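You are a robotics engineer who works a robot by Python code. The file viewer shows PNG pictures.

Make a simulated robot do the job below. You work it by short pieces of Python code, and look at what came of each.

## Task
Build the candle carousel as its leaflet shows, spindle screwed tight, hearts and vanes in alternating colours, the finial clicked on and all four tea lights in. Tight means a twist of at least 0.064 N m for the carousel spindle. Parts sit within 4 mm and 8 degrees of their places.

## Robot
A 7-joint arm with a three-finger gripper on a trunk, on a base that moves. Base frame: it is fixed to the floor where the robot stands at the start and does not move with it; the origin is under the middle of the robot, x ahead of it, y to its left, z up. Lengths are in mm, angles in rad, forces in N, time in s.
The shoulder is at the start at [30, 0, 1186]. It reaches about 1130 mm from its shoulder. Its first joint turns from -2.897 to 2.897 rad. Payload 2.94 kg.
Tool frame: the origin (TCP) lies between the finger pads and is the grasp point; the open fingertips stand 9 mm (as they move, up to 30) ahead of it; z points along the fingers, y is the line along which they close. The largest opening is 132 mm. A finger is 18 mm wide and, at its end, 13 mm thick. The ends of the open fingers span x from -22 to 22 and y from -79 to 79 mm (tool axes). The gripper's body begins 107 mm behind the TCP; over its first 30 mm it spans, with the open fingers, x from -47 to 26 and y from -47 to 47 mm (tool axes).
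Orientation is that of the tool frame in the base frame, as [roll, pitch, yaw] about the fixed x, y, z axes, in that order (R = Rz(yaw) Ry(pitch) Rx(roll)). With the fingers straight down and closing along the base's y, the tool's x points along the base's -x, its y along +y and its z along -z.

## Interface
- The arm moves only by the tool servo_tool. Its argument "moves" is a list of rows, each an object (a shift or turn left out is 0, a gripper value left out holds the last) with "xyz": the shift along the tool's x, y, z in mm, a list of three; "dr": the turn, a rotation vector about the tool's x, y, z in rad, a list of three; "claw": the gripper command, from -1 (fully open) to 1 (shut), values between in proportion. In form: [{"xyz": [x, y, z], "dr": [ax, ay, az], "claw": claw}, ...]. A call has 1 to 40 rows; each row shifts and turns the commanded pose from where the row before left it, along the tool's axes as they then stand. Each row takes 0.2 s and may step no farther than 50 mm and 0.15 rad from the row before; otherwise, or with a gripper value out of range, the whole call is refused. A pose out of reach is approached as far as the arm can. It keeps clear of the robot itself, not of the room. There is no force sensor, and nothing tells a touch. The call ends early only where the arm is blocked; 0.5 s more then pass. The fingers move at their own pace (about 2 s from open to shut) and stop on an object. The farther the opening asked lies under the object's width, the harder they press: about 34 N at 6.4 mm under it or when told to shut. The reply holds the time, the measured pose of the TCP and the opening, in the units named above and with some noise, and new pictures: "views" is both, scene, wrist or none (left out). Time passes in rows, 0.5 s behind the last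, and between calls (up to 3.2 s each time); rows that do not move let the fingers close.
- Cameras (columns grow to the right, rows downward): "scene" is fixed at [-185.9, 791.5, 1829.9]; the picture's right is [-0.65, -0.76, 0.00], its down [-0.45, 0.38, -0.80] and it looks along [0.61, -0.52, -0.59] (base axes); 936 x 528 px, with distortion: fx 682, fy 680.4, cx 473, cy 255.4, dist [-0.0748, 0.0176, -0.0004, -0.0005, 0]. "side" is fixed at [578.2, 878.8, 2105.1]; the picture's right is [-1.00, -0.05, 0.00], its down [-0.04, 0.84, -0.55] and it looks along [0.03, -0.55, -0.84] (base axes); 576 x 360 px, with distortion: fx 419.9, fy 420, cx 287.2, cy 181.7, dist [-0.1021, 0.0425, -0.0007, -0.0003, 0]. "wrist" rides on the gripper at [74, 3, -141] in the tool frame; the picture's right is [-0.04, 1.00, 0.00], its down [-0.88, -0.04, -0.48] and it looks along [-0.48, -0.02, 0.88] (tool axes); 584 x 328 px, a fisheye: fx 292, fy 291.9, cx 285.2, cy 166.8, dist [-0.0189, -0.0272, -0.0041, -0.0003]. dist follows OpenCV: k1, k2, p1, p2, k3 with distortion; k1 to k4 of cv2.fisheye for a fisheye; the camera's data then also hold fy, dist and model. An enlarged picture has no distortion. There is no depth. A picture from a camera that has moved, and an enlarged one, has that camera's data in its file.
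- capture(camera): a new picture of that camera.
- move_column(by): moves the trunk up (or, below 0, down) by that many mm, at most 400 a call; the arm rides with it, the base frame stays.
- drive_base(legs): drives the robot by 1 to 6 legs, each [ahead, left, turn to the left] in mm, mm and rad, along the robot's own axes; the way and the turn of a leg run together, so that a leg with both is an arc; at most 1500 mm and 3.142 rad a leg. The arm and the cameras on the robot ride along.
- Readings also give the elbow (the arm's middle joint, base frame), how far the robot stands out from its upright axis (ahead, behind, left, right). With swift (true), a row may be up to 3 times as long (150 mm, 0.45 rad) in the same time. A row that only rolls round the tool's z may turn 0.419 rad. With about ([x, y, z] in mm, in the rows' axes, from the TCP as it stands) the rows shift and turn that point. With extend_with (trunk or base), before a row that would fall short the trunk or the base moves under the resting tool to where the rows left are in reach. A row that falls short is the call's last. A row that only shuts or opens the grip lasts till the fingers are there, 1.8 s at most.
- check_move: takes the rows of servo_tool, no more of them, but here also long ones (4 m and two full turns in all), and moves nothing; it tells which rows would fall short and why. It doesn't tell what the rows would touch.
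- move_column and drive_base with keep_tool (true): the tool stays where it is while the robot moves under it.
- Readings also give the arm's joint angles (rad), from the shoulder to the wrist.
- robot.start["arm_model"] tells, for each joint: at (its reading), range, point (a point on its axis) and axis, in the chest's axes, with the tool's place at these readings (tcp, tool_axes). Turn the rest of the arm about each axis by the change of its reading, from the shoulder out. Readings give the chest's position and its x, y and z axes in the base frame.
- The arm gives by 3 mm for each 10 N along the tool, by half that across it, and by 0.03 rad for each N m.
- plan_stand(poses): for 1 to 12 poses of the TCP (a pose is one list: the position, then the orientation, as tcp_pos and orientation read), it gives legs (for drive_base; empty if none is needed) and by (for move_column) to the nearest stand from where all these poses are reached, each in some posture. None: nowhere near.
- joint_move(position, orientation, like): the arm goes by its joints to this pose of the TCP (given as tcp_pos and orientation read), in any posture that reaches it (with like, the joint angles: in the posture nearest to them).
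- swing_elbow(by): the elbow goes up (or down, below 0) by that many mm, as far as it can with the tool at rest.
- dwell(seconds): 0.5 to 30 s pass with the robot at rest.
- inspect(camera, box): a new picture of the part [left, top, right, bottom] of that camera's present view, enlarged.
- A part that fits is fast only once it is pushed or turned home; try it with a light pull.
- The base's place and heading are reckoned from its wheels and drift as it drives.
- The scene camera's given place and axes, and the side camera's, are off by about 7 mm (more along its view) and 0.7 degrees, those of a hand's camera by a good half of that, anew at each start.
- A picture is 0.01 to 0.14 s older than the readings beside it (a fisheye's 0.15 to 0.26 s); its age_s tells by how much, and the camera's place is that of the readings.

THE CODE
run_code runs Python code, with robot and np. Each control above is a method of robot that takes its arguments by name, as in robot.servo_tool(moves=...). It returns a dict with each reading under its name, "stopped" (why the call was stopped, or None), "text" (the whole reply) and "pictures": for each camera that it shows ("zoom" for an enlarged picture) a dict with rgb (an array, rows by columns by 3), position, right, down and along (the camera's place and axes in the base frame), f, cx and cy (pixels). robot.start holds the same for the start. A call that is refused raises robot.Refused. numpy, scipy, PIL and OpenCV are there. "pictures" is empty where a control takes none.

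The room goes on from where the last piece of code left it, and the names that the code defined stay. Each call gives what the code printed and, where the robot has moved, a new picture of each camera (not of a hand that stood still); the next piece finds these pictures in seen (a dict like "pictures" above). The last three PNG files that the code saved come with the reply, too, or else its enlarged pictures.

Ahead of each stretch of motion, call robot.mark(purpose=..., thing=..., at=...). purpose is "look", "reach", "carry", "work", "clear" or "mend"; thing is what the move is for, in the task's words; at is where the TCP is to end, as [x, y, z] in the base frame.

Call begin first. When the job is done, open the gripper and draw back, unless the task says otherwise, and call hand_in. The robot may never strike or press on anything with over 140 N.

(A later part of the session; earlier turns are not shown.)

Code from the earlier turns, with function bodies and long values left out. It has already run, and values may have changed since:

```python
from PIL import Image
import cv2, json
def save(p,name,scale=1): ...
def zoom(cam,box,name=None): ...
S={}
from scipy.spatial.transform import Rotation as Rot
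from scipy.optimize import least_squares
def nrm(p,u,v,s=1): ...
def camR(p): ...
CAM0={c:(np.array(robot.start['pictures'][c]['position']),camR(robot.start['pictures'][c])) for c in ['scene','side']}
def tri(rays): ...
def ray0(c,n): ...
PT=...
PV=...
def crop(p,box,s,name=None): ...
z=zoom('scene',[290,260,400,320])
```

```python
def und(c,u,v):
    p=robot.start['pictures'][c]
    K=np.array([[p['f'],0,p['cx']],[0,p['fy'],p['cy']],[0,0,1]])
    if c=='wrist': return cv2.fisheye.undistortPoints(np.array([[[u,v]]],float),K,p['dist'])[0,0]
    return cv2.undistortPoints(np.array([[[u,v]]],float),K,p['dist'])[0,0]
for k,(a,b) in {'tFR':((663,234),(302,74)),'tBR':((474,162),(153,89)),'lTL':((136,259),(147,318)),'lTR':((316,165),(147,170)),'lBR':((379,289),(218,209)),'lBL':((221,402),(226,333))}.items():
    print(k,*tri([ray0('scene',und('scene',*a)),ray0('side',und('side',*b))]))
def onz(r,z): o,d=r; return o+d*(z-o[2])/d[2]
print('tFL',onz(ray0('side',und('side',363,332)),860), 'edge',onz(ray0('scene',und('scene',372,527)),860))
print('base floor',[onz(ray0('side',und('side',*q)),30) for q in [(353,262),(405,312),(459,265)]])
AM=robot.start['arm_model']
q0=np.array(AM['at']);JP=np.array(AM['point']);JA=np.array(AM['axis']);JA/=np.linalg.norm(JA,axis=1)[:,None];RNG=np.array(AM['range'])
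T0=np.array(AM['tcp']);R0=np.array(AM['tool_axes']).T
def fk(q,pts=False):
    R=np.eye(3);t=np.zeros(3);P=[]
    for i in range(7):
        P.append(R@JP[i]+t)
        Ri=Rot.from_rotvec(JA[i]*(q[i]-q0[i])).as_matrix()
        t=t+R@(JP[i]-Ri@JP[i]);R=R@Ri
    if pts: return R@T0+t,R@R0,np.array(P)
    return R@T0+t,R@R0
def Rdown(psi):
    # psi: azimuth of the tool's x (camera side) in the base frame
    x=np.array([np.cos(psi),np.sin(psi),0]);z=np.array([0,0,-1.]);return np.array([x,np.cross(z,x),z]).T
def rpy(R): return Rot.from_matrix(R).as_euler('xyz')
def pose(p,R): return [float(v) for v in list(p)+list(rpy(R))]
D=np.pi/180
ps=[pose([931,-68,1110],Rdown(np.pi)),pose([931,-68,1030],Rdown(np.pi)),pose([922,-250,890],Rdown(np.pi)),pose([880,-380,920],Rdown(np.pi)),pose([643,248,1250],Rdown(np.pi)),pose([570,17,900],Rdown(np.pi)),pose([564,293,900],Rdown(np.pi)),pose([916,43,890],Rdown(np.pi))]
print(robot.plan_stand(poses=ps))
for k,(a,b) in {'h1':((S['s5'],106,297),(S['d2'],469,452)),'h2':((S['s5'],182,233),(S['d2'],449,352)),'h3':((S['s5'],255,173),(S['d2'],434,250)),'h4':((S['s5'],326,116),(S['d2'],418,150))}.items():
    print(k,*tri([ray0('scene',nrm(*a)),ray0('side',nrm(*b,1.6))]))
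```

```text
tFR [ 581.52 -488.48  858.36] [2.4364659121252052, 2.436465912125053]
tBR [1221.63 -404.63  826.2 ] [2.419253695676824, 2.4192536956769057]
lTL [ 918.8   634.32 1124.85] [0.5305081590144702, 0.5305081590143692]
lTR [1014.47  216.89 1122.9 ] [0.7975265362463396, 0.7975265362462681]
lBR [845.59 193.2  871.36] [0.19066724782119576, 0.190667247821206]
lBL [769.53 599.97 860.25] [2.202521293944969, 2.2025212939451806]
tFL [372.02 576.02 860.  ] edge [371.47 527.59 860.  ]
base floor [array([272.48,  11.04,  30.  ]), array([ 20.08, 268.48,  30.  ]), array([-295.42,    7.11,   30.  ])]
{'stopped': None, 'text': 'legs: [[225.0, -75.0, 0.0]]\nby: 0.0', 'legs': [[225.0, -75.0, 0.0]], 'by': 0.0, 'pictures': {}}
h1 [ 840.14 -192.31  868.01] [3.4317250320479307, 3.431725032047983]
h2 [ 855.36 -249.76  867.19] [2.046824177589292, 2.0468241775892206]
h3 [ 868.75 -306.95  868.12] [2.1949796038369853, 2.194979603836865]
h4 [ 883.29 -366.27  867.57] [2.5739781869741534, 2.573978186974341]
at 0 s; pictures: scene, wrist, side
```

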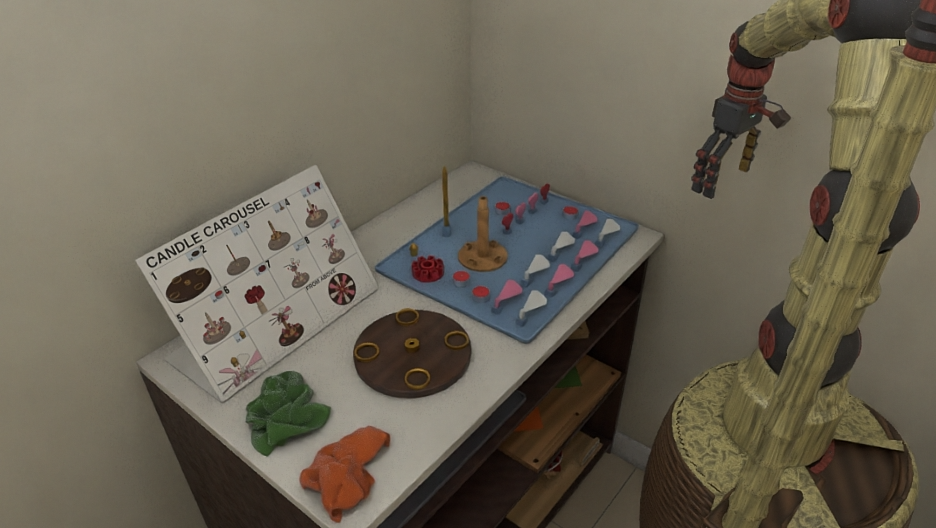

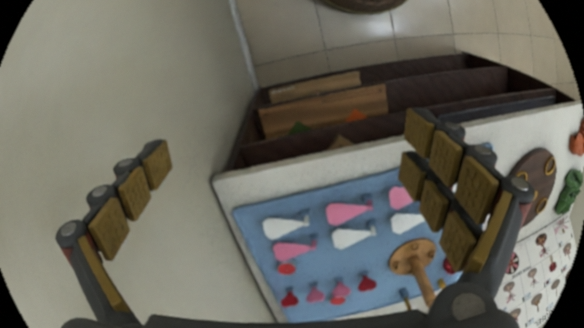

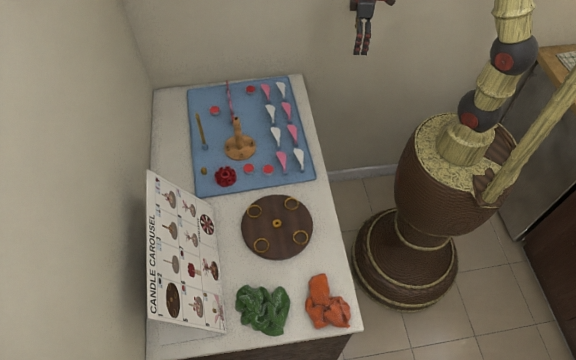

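```python
def ik(p,R,chest,qi=None):
    qi=q0 if qi is None else qi
    def f(q):
        t,Rr=fk(q); return np.r_[t+chest-p,300*Rot.from_matrix(Rr@R.T).as_rotvec(),0.5*(q-qi)]
    s=least_squares(f,np.clip(qi,RNG[:,0]+1e-3,RNG[:,1]-1e-3),bounds=(RNG[:,0],RNG[:,1]));return s.x,np.linalg.norm(s.fun[:6])
def lean(R,a): return R@Rot.from_rotvec([0,a,0]).as_matrix()
Rh=lean(Rdown(103*D),-35*D); print(Rh)
tests=[('sp',[931,-68,1030],Rdown(np.pi)),('spup',[931,-68,1100],Rdown(np.pi)),('tC',[922,-250,900],Rdown(np.pi)),('tD',[792,-370,900],Rdown(np.pi)),('fin',[916,43,900],Rdown(np.pi)),('h4',[880,-355,915],Rh),('hp',[686,260,950],Rh),('hp2',[632,290,950],lean(Rdown(195*D),-35*D)),('rot',[643,248,1270],Rdown(np.pi)),('v',[568,17,920],Rdown(103*D)),('ring',[564,293,900],Rdown(150*D))]
for bx in [150,165]:
  for n,p,R in tests:
    q,e=ik(np.array(p),R,np.array([bx,0,1185.]));t,_,P=fk(q,True);print(bx,n,q,round(e,1),round(np.linalg.norm(P[5]-P[1])))
```

```text
[[-0.18  0.97  0.13]
 [ 0.8   0.22 -0.56]
 [-0.57  0.   -0.82]]
150 sp [ 0.09  0.8   0.16  1.06  0.    1.13 -0.09] 0.0 766
150 spup [ 0.09  0.76  0.11  1.02  0.    1.25 -0.09] 0.0 779
150 tC [ 0.33  1.03  0.16  0.95  0.    1.02 -0.33] 0.0 787
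150 tD [ 0.54  0.81  0.28  1.19 -0.    0.86 -0.54] 0.0 719
150 fin [-0.06  0.87  0.25  1.12  0.    0.9   0.06] 0.0 741
150 h4 [ 0.3   0.63  0.75  0.9  -0.85  0.72  1.66] 0.0 702
150 hp [-0.71  0.47  0.63  1.31 -0.6   1.12  2.43] 0.0 626
150 hp2 [-0.68  0.17  0.57  2.07  0.81 -0.32 -0.43] 0.0 395
150 rot [-0.49  0.08  0.19  1.58  0.    1.29  0.48] 0.0 634
150 v [-0.04  0.06  0.66  2.02  0.    0.41  1.38] 0.0 391
150 ring [-0.65  0.27  0.59  1.8   0.01  0.48  1.16] 0.0 485
165 sp [ 0.09  0.75  0.18  1.12  0.    1.1  -0.09] 0.0 751
165 spup [ 0.09  0.71  0.14  1.08  0.    1.22 -0.09] 0.0 764
165 tC [ 0.33  0.98  0.19  1.    0.    0.98 -0.33] 0.0 772
165 tD [ 0.55  0.77  0.31  1.23 -0.    0.83 -0.55] 0.0 706
165 fin [-0.06  0.83  0.27  1.17  0.    0.87  0.06] 0.0 726
165 h4 [ 0.31  0.57  0.81  0.91 -0.86  0.71  1.67] 0.0 687
165 hp [-0.73  0.44  0.65  1.34 -0.59  1.11  2.45] 0.0 615
165 hp2 [-0.71  0.14  0.58  2.09  0.82 -0.34 -0.42] 0.0 384
165 rot [-0.5   0.05  0.2   1.61  0.    1.28  0.5 ] 0.0 623
165 v [-0.04  0.03  0.67  2.05  0.    0.39  1.38] 0.0 376
165 ring [-0.66  0.25  0.6   1.83  0.01  0.46  1.18] 0.0 473
at 0 s; pictures: none, as the robot has not moved
```

```python
robot.mark(purpose='reach',thing='carousel spindle',at=[931,-68,1040])
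r=robot.drive_base(legs=[[145,0,0]])
print(r['text'])
LAST=r
```

```text
time_s: 1.8
tcp_pos: [522.2, -327.5, 1174.5]
orientation: [3.139, 0.0, 3.136]
gripper_width: 132.4
joint angles: [0.757, -0.035, 0.309, 1.819, 0.002, 1.049, -0.757]
elbow: [244.4, -66.0, 1613.8]
trunk travel left (down, up): [-250.0, 290.0]
robot x, y, heading: [148.0, -2.2, -0.005]
stands out: [438.0, 274.0, 272.0, 413.0]
chest position: [150.4, -0.9, 1185.8]
chest axes: [[1.0, -0.0055, -0.0015], [0.0055, 1.0, 0.001], [0.0015, -0.001, 1.0]]
at 2 s; pictures: scene, wrist, side
```

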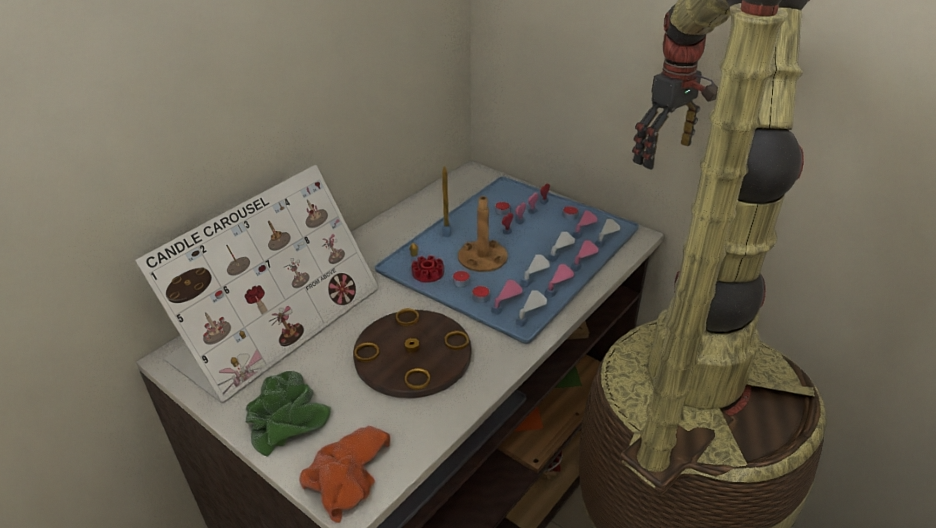

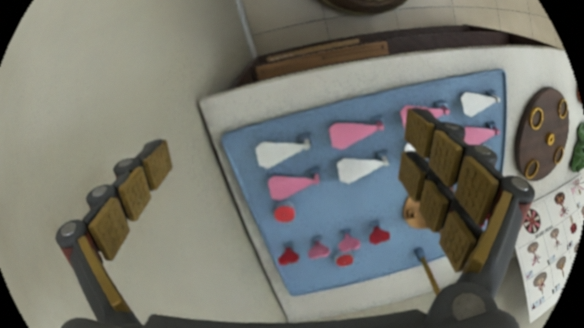

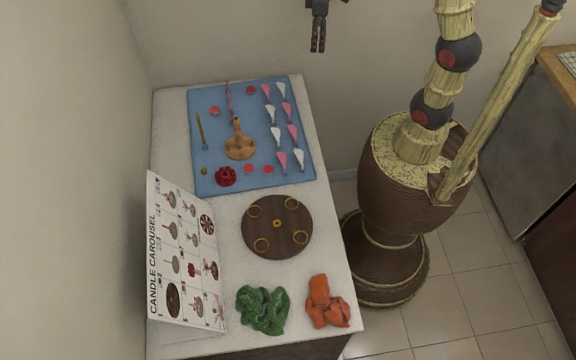

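```python
for i in range(5):
    p=robot.capture(camera='wrist')['pictures']['wrist']; print(p['position'],np.array(p['right'])*1000,np.array(p['along'])*1000,p['age_s'])
def proj0(c,X):
    o,R=CAM0[c];v=R.T@(np.array(X,float)-o);p=robot.start['pictures'][c]
    K=np.array([[p['f'],0,p['cx']],[0,p['fy'],p['cy']],[0,0,1]])
    return cv2.projectPoints(v.reshape(1,3),np.zeros(3),np.zeros(3),K,p['dist'])[0][0,0]
def zoomat(c,X,k=6):
    u,v=proj0(c,X);W,H=(936,528) if c=='scene' else (576,360)
    w,h=W/k,H/k;u=np.clip(u,w/2,W-w/2);v=np.clip(v,h/2,H-h/2)
    return zoom(c,[u-w/2,v-h/2,u+w/2,v+h/2])
H={}
H[0]=dict(r=LAST,scene=zoomat('scene',[522,-327,1265],4.5),side=zoomat('side',[522,-327,1265],6))
save(H[0]['scene'],'a.png');save(H[0]['side'],'b.png',1.6)
w=zoom('wrist',[230,120,400,290]);print({a:b for a,b in w.items() if a!='rgb'},w['rgb'].shape);save(w,'c.png',1.6);H[0]['w1']=w
```

```text
[ 446.2 -323.9 1314.1] [ 49.2 998.8   0.3] [ 475.   -23.  -879.7] 0.235
[ 446.2 -323.9 1314.1] [ 49.2 998.8   0.3] [ 475.   -23.  -879.7] 0.235
[ 446.2 -323.9 1314.1] [ 49.2 998.8   0.3] [ 475.   -23.  -879.7] 0.235
[ 446.2 -323.9 1314.1] [ 49.2 998.8   0.3] [ 475.   -23.  -879.7] 0.235
[ 446.2 -323.9 1314.1] [ 49.2 998.8   0.3] [ 475.   -23.  -879.7] 0.235
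{'position': array([ 446.2, -323.9, 1314.1]), 'right': array([0.05, 1.  , 0.  ]), 'down': array([ 0.88, -0.04,  0.48]), 'along': array([ 0.47, -0.02, -0.88]), 'f': 893.2, 'cx': 182.9, 'cy': 153.3, 'age_s': 0.235} (584, 584, 3)
at 2 s; pictures: a.png, b.png, c.png
```

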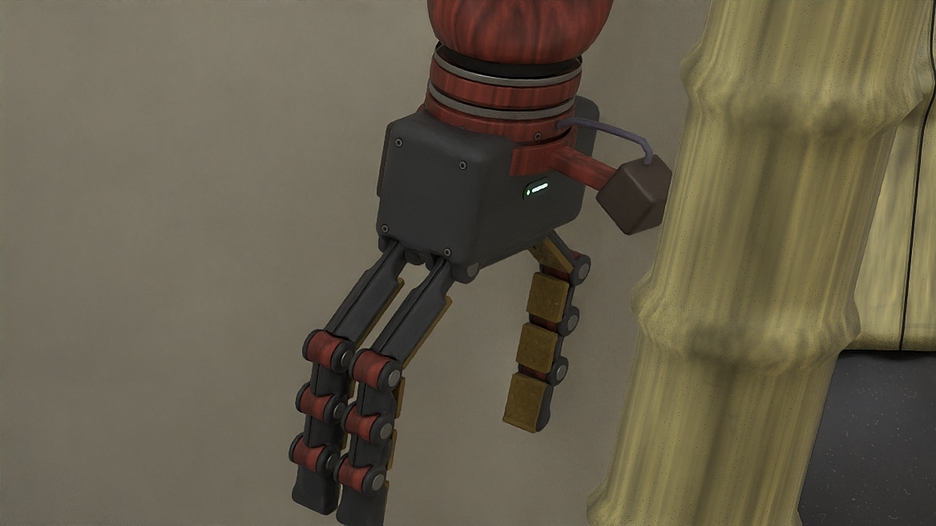

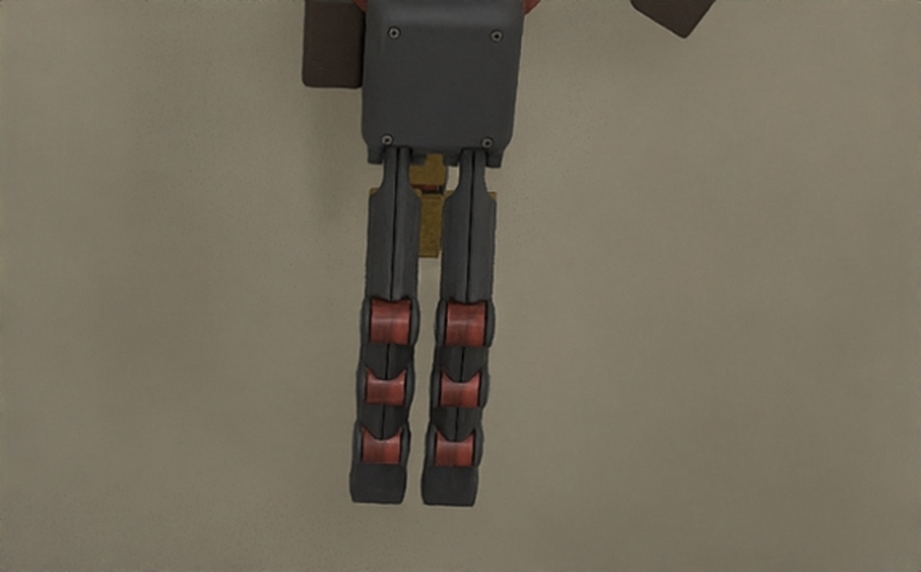

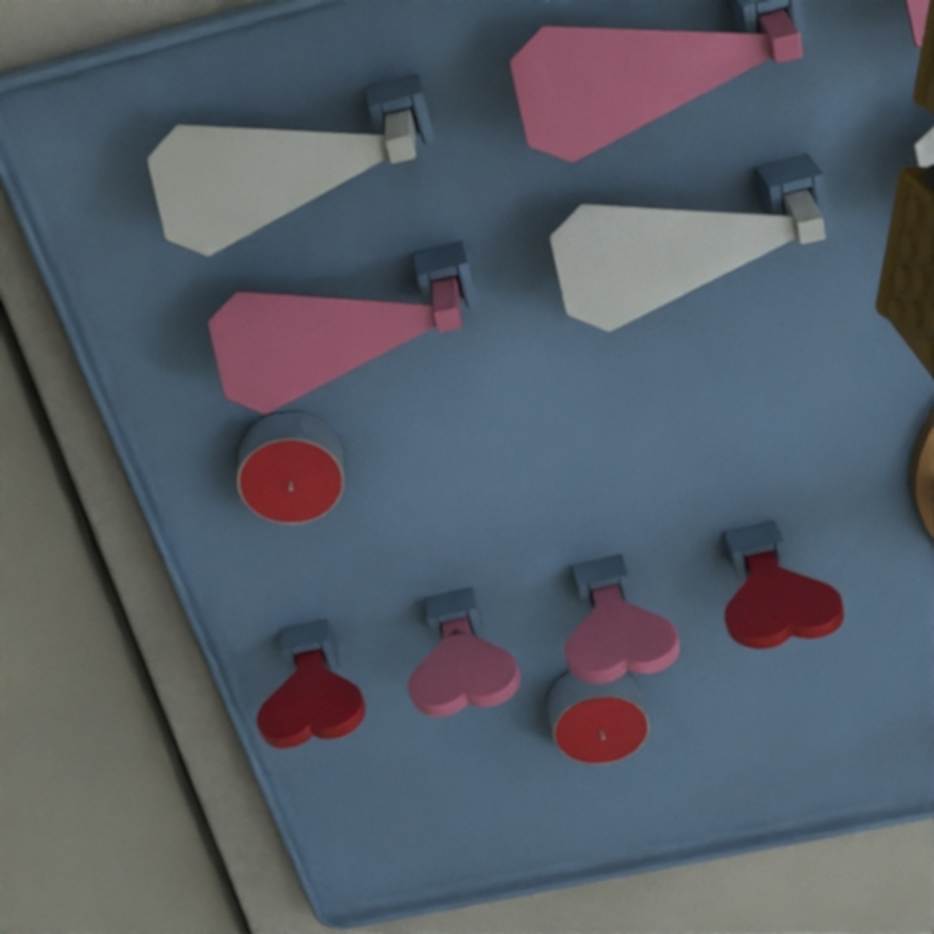

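```python
from scipy.spatial.transform import Slerp
def meas(r): return np.array(r['tcp_pos'],float),Rot.from_euler('xyz',r['orientation']).as_matrix()
CMD={'p':np.array([522.2,-327.0,1173.5]),'R':Rot.from_euler('xyz',[np.pi,0,3.136]).as_matrix(),'claw':-1.0}
LOG=[]
def w2c(w): return float(np.clip(1-2*w/132.,-1,1))
def rows_from(poses,claws=None,p=None,R=None):
    p=CMD['p'] if p is None else p;R=CMD['R'] if R is None else R;rows=[]
    for i,(pn,Rn) in enumerate(poses):
        row={'xyz':[round(float(v),3) for v in R.T@(pn-p)],'dr':[round(float(v),6) for v in Rot.from_matrix(R.T@Rn).as_rotvec()]}
        if claws is not None and claws[i] is not None: row['claw']=float(claws[i])
        rows.append(row);p,R=pn,Rn
    return rows
def send(poses,claws=None,views='none',**kw):
    global LAST
    for i in range(0,len(poses),40):
        ps=poses[i:i+40];cl=None if claws is None else claws[i:i+40]
        r=robot.servo_tool(moves=rows_from(ps,cl),views=views,**kw);LAST=r
        CMD['p'],CMD['R']=np.array(ps[-1][0],float),ps[-1][1]
        if cl is not None:
            for c in cl:
                if c is not None: CMD['claw']=c
        p,R=meas(r);LOG.append((CMD['p'].copy(),CMD['R'].copy(),p,R,r))
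        print('t',r['time_s'],'cmd',CMD['p'],'err',p-CMD['p'],'rot err mrad',1000*Rot.from_matrix(R@CMD['R'].T).as_rotvec(),'w',r['gripper_width'],'q',np.array(r['joint angles']),'STOP:' if r['stopped'] else '',r['stopped'] or '')
        if r['stopped']: print(r['text']);raise RuntimeError('stopped')
    return r
def seg(p0,R0_,p1,R1,v=40,w=0.12,ease=True,n=None):
    p0=np.array(p0,float);p1=np.array(p1,float);rv=Rot.from_matrix(R0_.T@R1).as_rotvec()
    L=max(np.linalg.norm(p1-p0)/v,np.linalg.norm(rv)/w)
    if n is None: n=max(1,int(np.ceil(L+(1 if ease and L>1.5 else 0))))
    ws=np.ones(n)
    if ease and n>2: ws[0]=ws[-1]=.5
    s=np.cumsum(ws)/ws.sum()
    return [(p0+(p1-p0)*t,R0_@Rot.from_rotvec(rv*t).as_matrix()) for t in s]
ps=seg(CMD['p'],CMD['R'],[720,-200,1150],Rdown(225*D))
r=send(ps,[w2c(80)]*len(ps),views='wrist')
print(r['text'])
p=r['pictures']['wrist'];print(p['position'],p['right'],p['along'])
p=robot.capture(camera='wrist')['pictures']['wrist'];print(p['position'],p['right'],p['along'])
```

```text
t 4.6 cmd [ 720. -200. 1150.] err [2.8 0.4 0.7] rot err mrad [ 3.25  3.25 -0.81] w 80.0 q [ 0.35  0.21  0.29  1.56  0.    1.08 -1.14]  
time_s: 4.6
tcp_pos: [722.8, -199.6, 1150.7]
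orientation: [3.137, 0.0, -2.357]
gripper_width: 80.0
joint angles: [0.349, 0.213, 0.288, 1.564, 0.003, 1.077, -1.141]
elbow: [358.4, -66.1, 1580.7]
joints allow a turn about the tool's z of: [4.014, -1.745]
trunk travel left (down, up): [-250.0, 290.0]
robot x, y, heading: [147.6, -2.2, -0.005]
stands out: [635.0, 275.0, 273.0, 270.0]
chest position: [152.9, -1.0, 1186.3]
chest axes: [[1.0, -0.0055, -0.0042], [0.0055, 1.0, 0.0004], [0.0042, -0.0004, 1.0]]
[ 667.3 -251.3 1291.5] [-0.68  0.74  0.  ] [ 0.35  0.32 -0.88]
[ 667.3 -251.3 1291.5] [-0.68  0.74  0.  ] [ 0.35  0.32 -0.88]
at 5 s; pictures: scene, wrist, side
```

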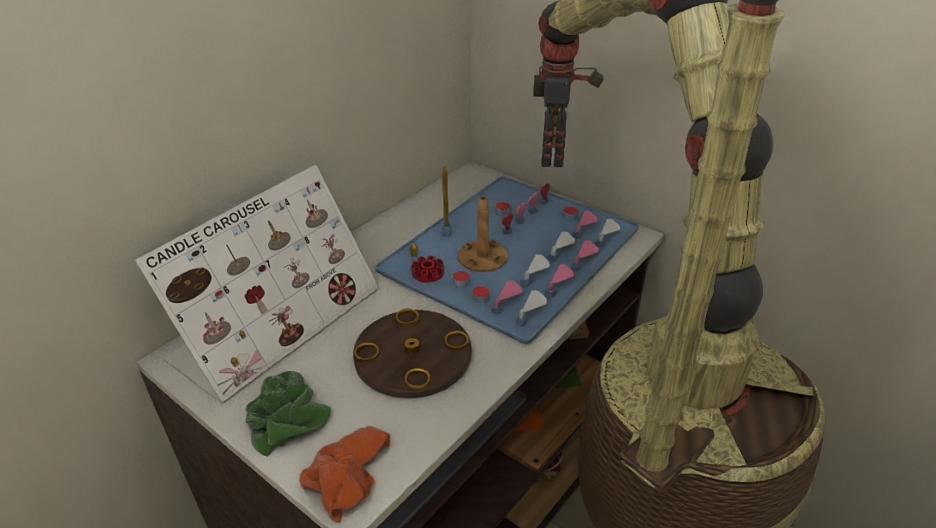

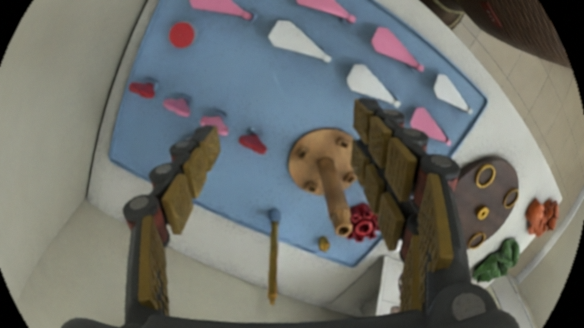

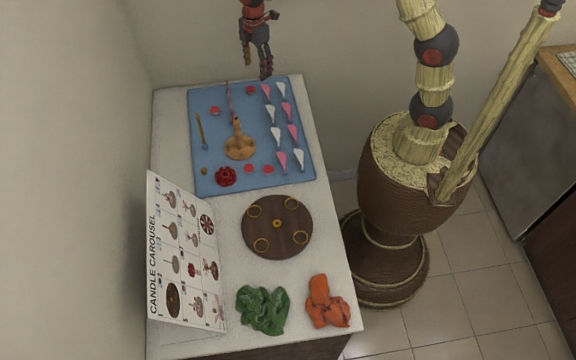

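```python
np.set_printoptions(precision=3)
for r,p in [(robot.start,robot.start['pictures']['wrist']),(H[0]['r'],H[0]['w1']),(LAST,seen['wrist'])]:
    t,R=meas(r);print(R.T@(p['position']-t),Rot.from_matrix(R.T@camR(p)).as_rotvec()*1000)
    q=np.array(r['joint angles']);Rc=np.array(r['chest axes']).T;tt,RR=fk(q);print('   fk',Rc@tt+r['chest position']-t)
H[1]=dict(r=LAST,scene=zoomat('scene',[720,-200,1235],4.5),side=zoomat('side',[720,-200,1235],5))
save(H[1]['scene'],'a.png');save(H[1]['side'],'b.png',1.6)
H[1]['w1']=zoom('wrist',[150,10,450,310]);save(H[1]['w1'],'c.png',1.8)
np.set_printoptions(precision=2)
```

```text
[  74.48     1.435 -140.952] [-385.015 -398.125 1579.131]
   fk [-2.933  0.6    2.486]
[  76.019    3.537 -139.591] [-380.492 -400.98  1577.519]
   fk [-3.892  2.566  2.41 ]
[  75.804    3.273 -140.786] [-382.106 -401.648 1576.199]
   fk [-4.295  1.017  3.382]
at 5 s; pictures: a.png, b.png, c.png
```

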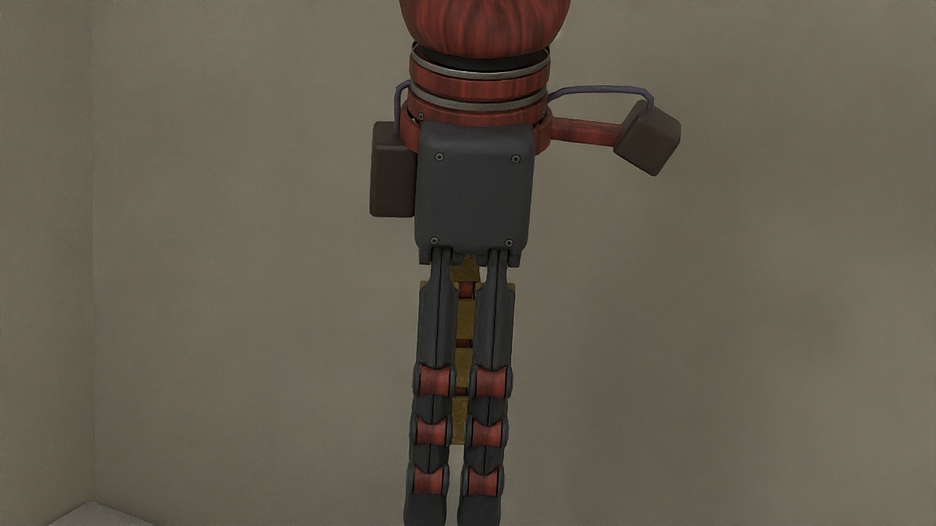

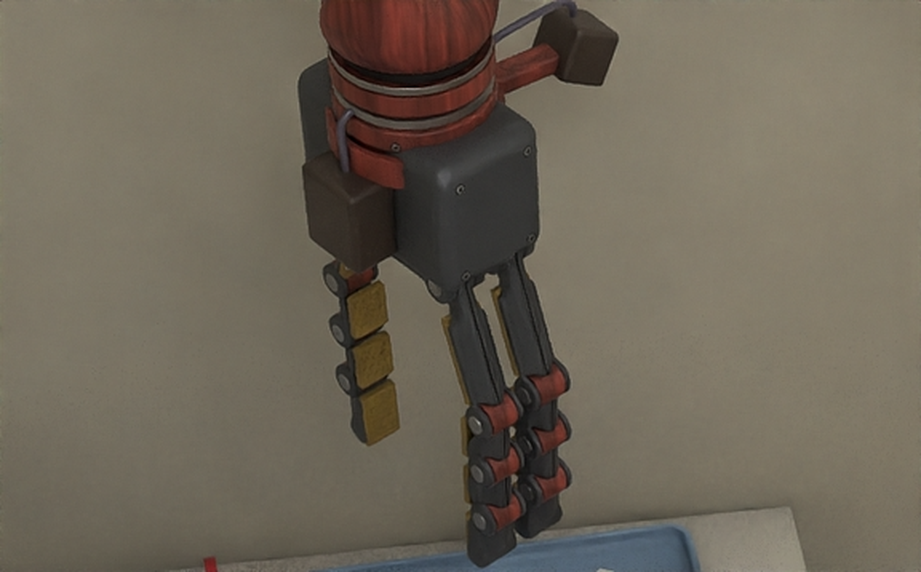

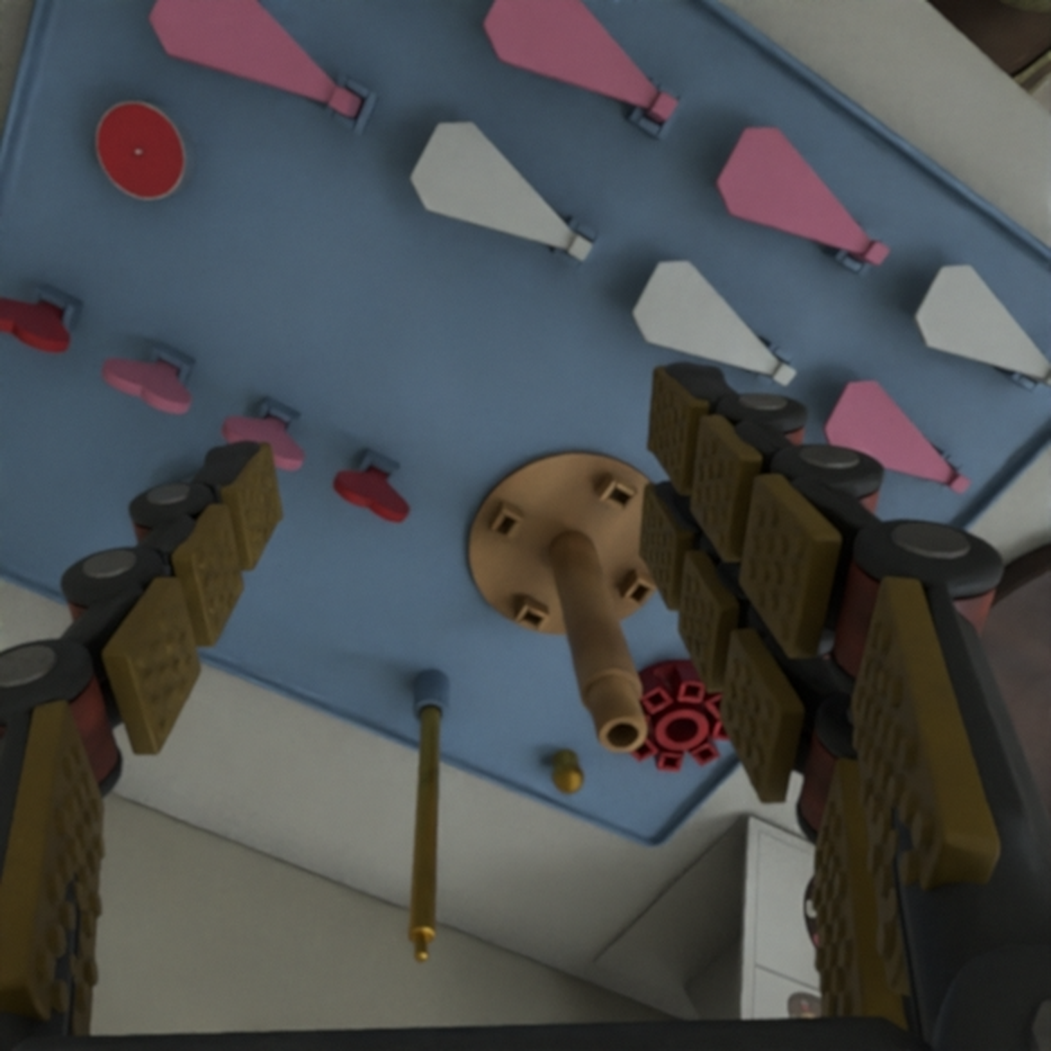

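```python
ps=seg(CMD['p'],CMD['R'],[927,-68,1120],Rdown(270*D))
r=send(ps,[w2c(40)]*len(ps),views='wrist')
H[2]=dict(r=LAST,scene=zoomat('scene',[927,-68,1175],4),side=zoomat('side',[927,-68,1175],4.5))
save(H[2]['scene'],'a.png');save(H[2]['side'],'b.png',1.6)
H[2]['w1']=zoom('wrist',[135,10,435,310]);save(H[2]['w1'],'c.png',1.8)
t,R=meas(r);p=H[2]['w1'];print(R.T@(p['position']-t),Rot.from_matrix(R.T@camR(p)).as_rotvec()*1000)
```

```text
t 7.3 cmd [ 927.  -68. 1120.] err [0.1 1.2 3.1] rot err mrad [ 3.   -0.59  2.8 ] w 39.9 q [ 0.09  0.69  0.15  1.02  0.    1.27 -1.67]  
[  75.47    2.53 -140.63] [-382.78 -397.93 1579.48]
at 7 s; pictures: scene, wrist, side, a.png, b.png, c.png
```

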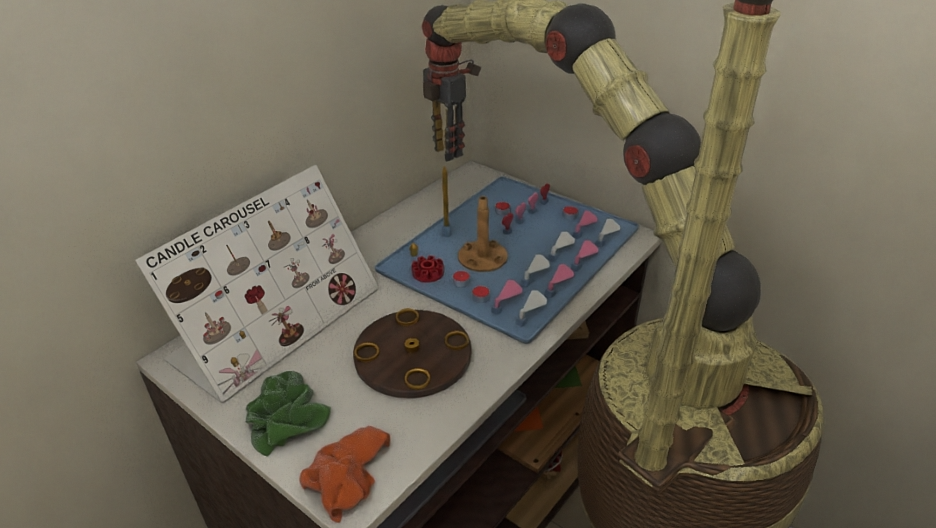

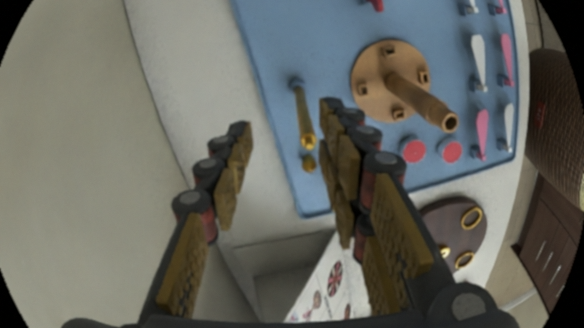

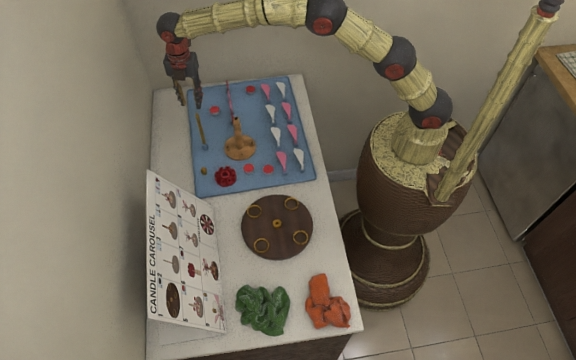

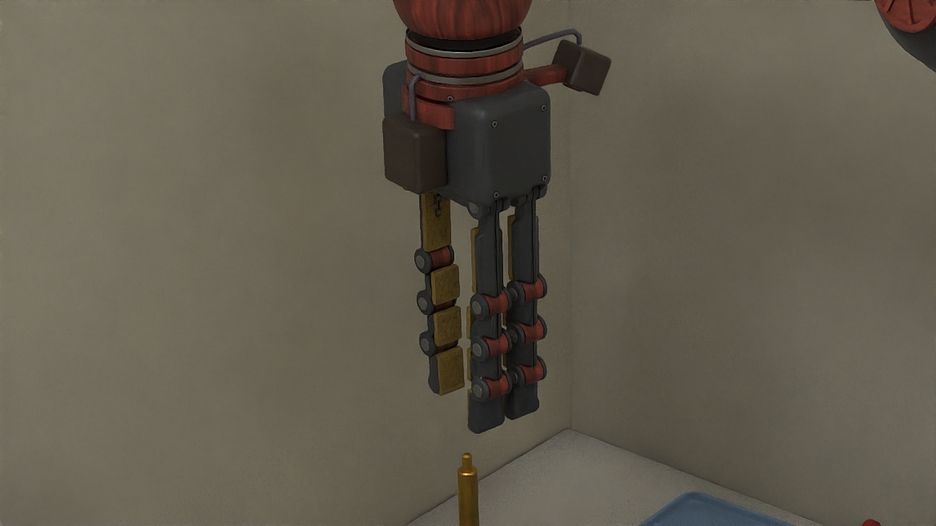

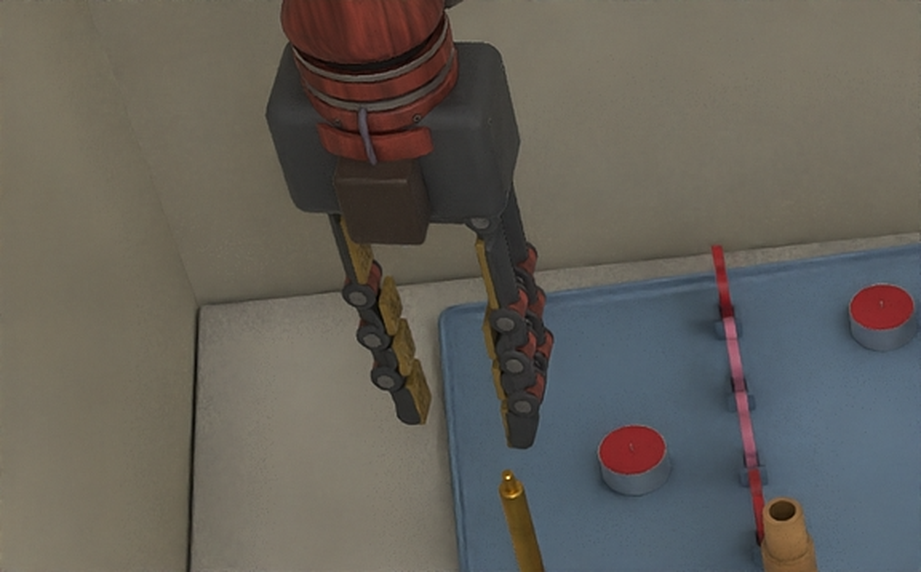

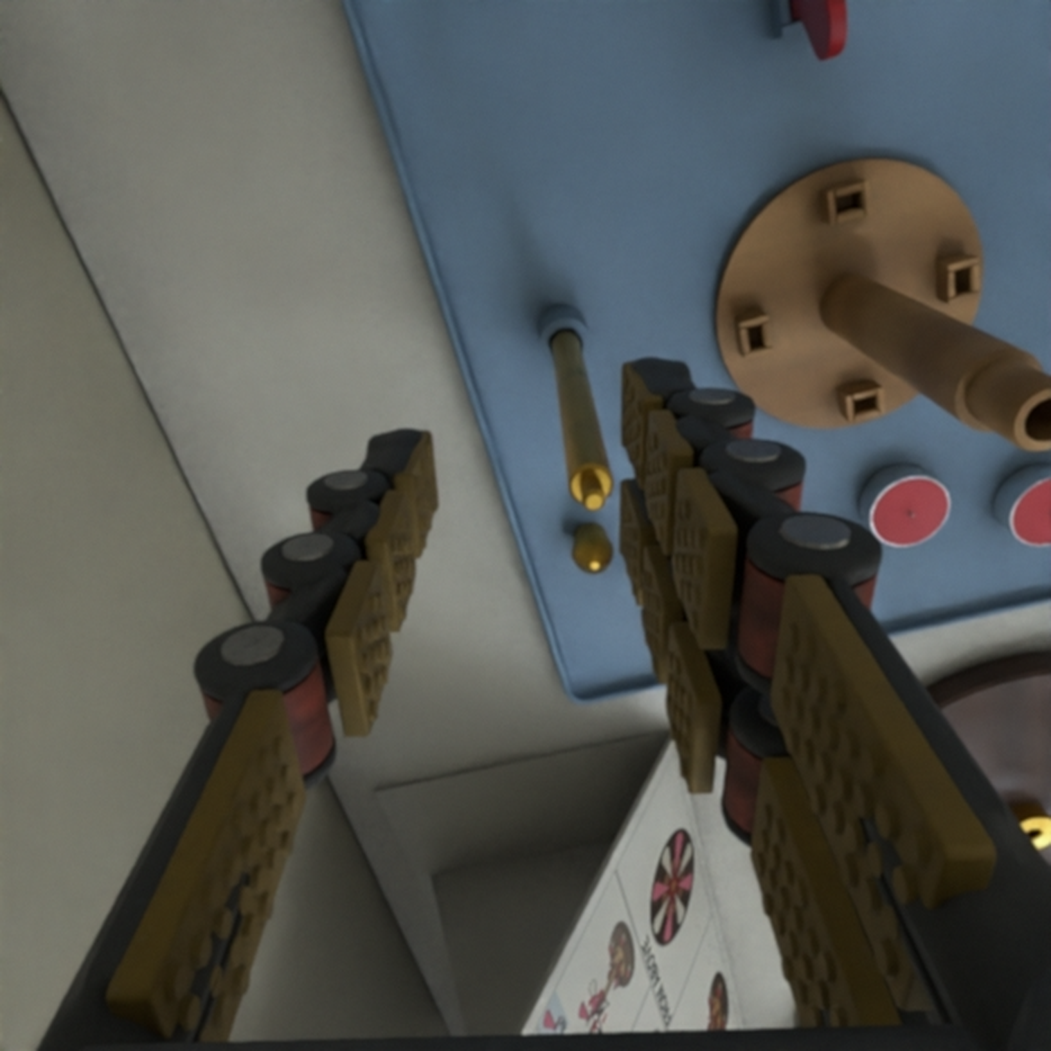

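```python
H[2]['w2']=zoom('wrist',[385,85,505,205]);save(H[2]['w2'],'a.png',1.6)
H[2]['w3']=zoom('wrist',[400,180,510,290]);save(H[2]['w3'],'b.png',1.6)
H[2]['w4']=zoom('wrist',[235,70,345,180]);save(H[2]['w4'],'c.png',1.6)
H[2]['s2']=zoomat('scene',[927,-68,1110],6)
H[2]['d2']=zoomat('side',[927,-68,1110],6)
```

```text
at 7 s; pictures: a.png, b.png, c.png
```

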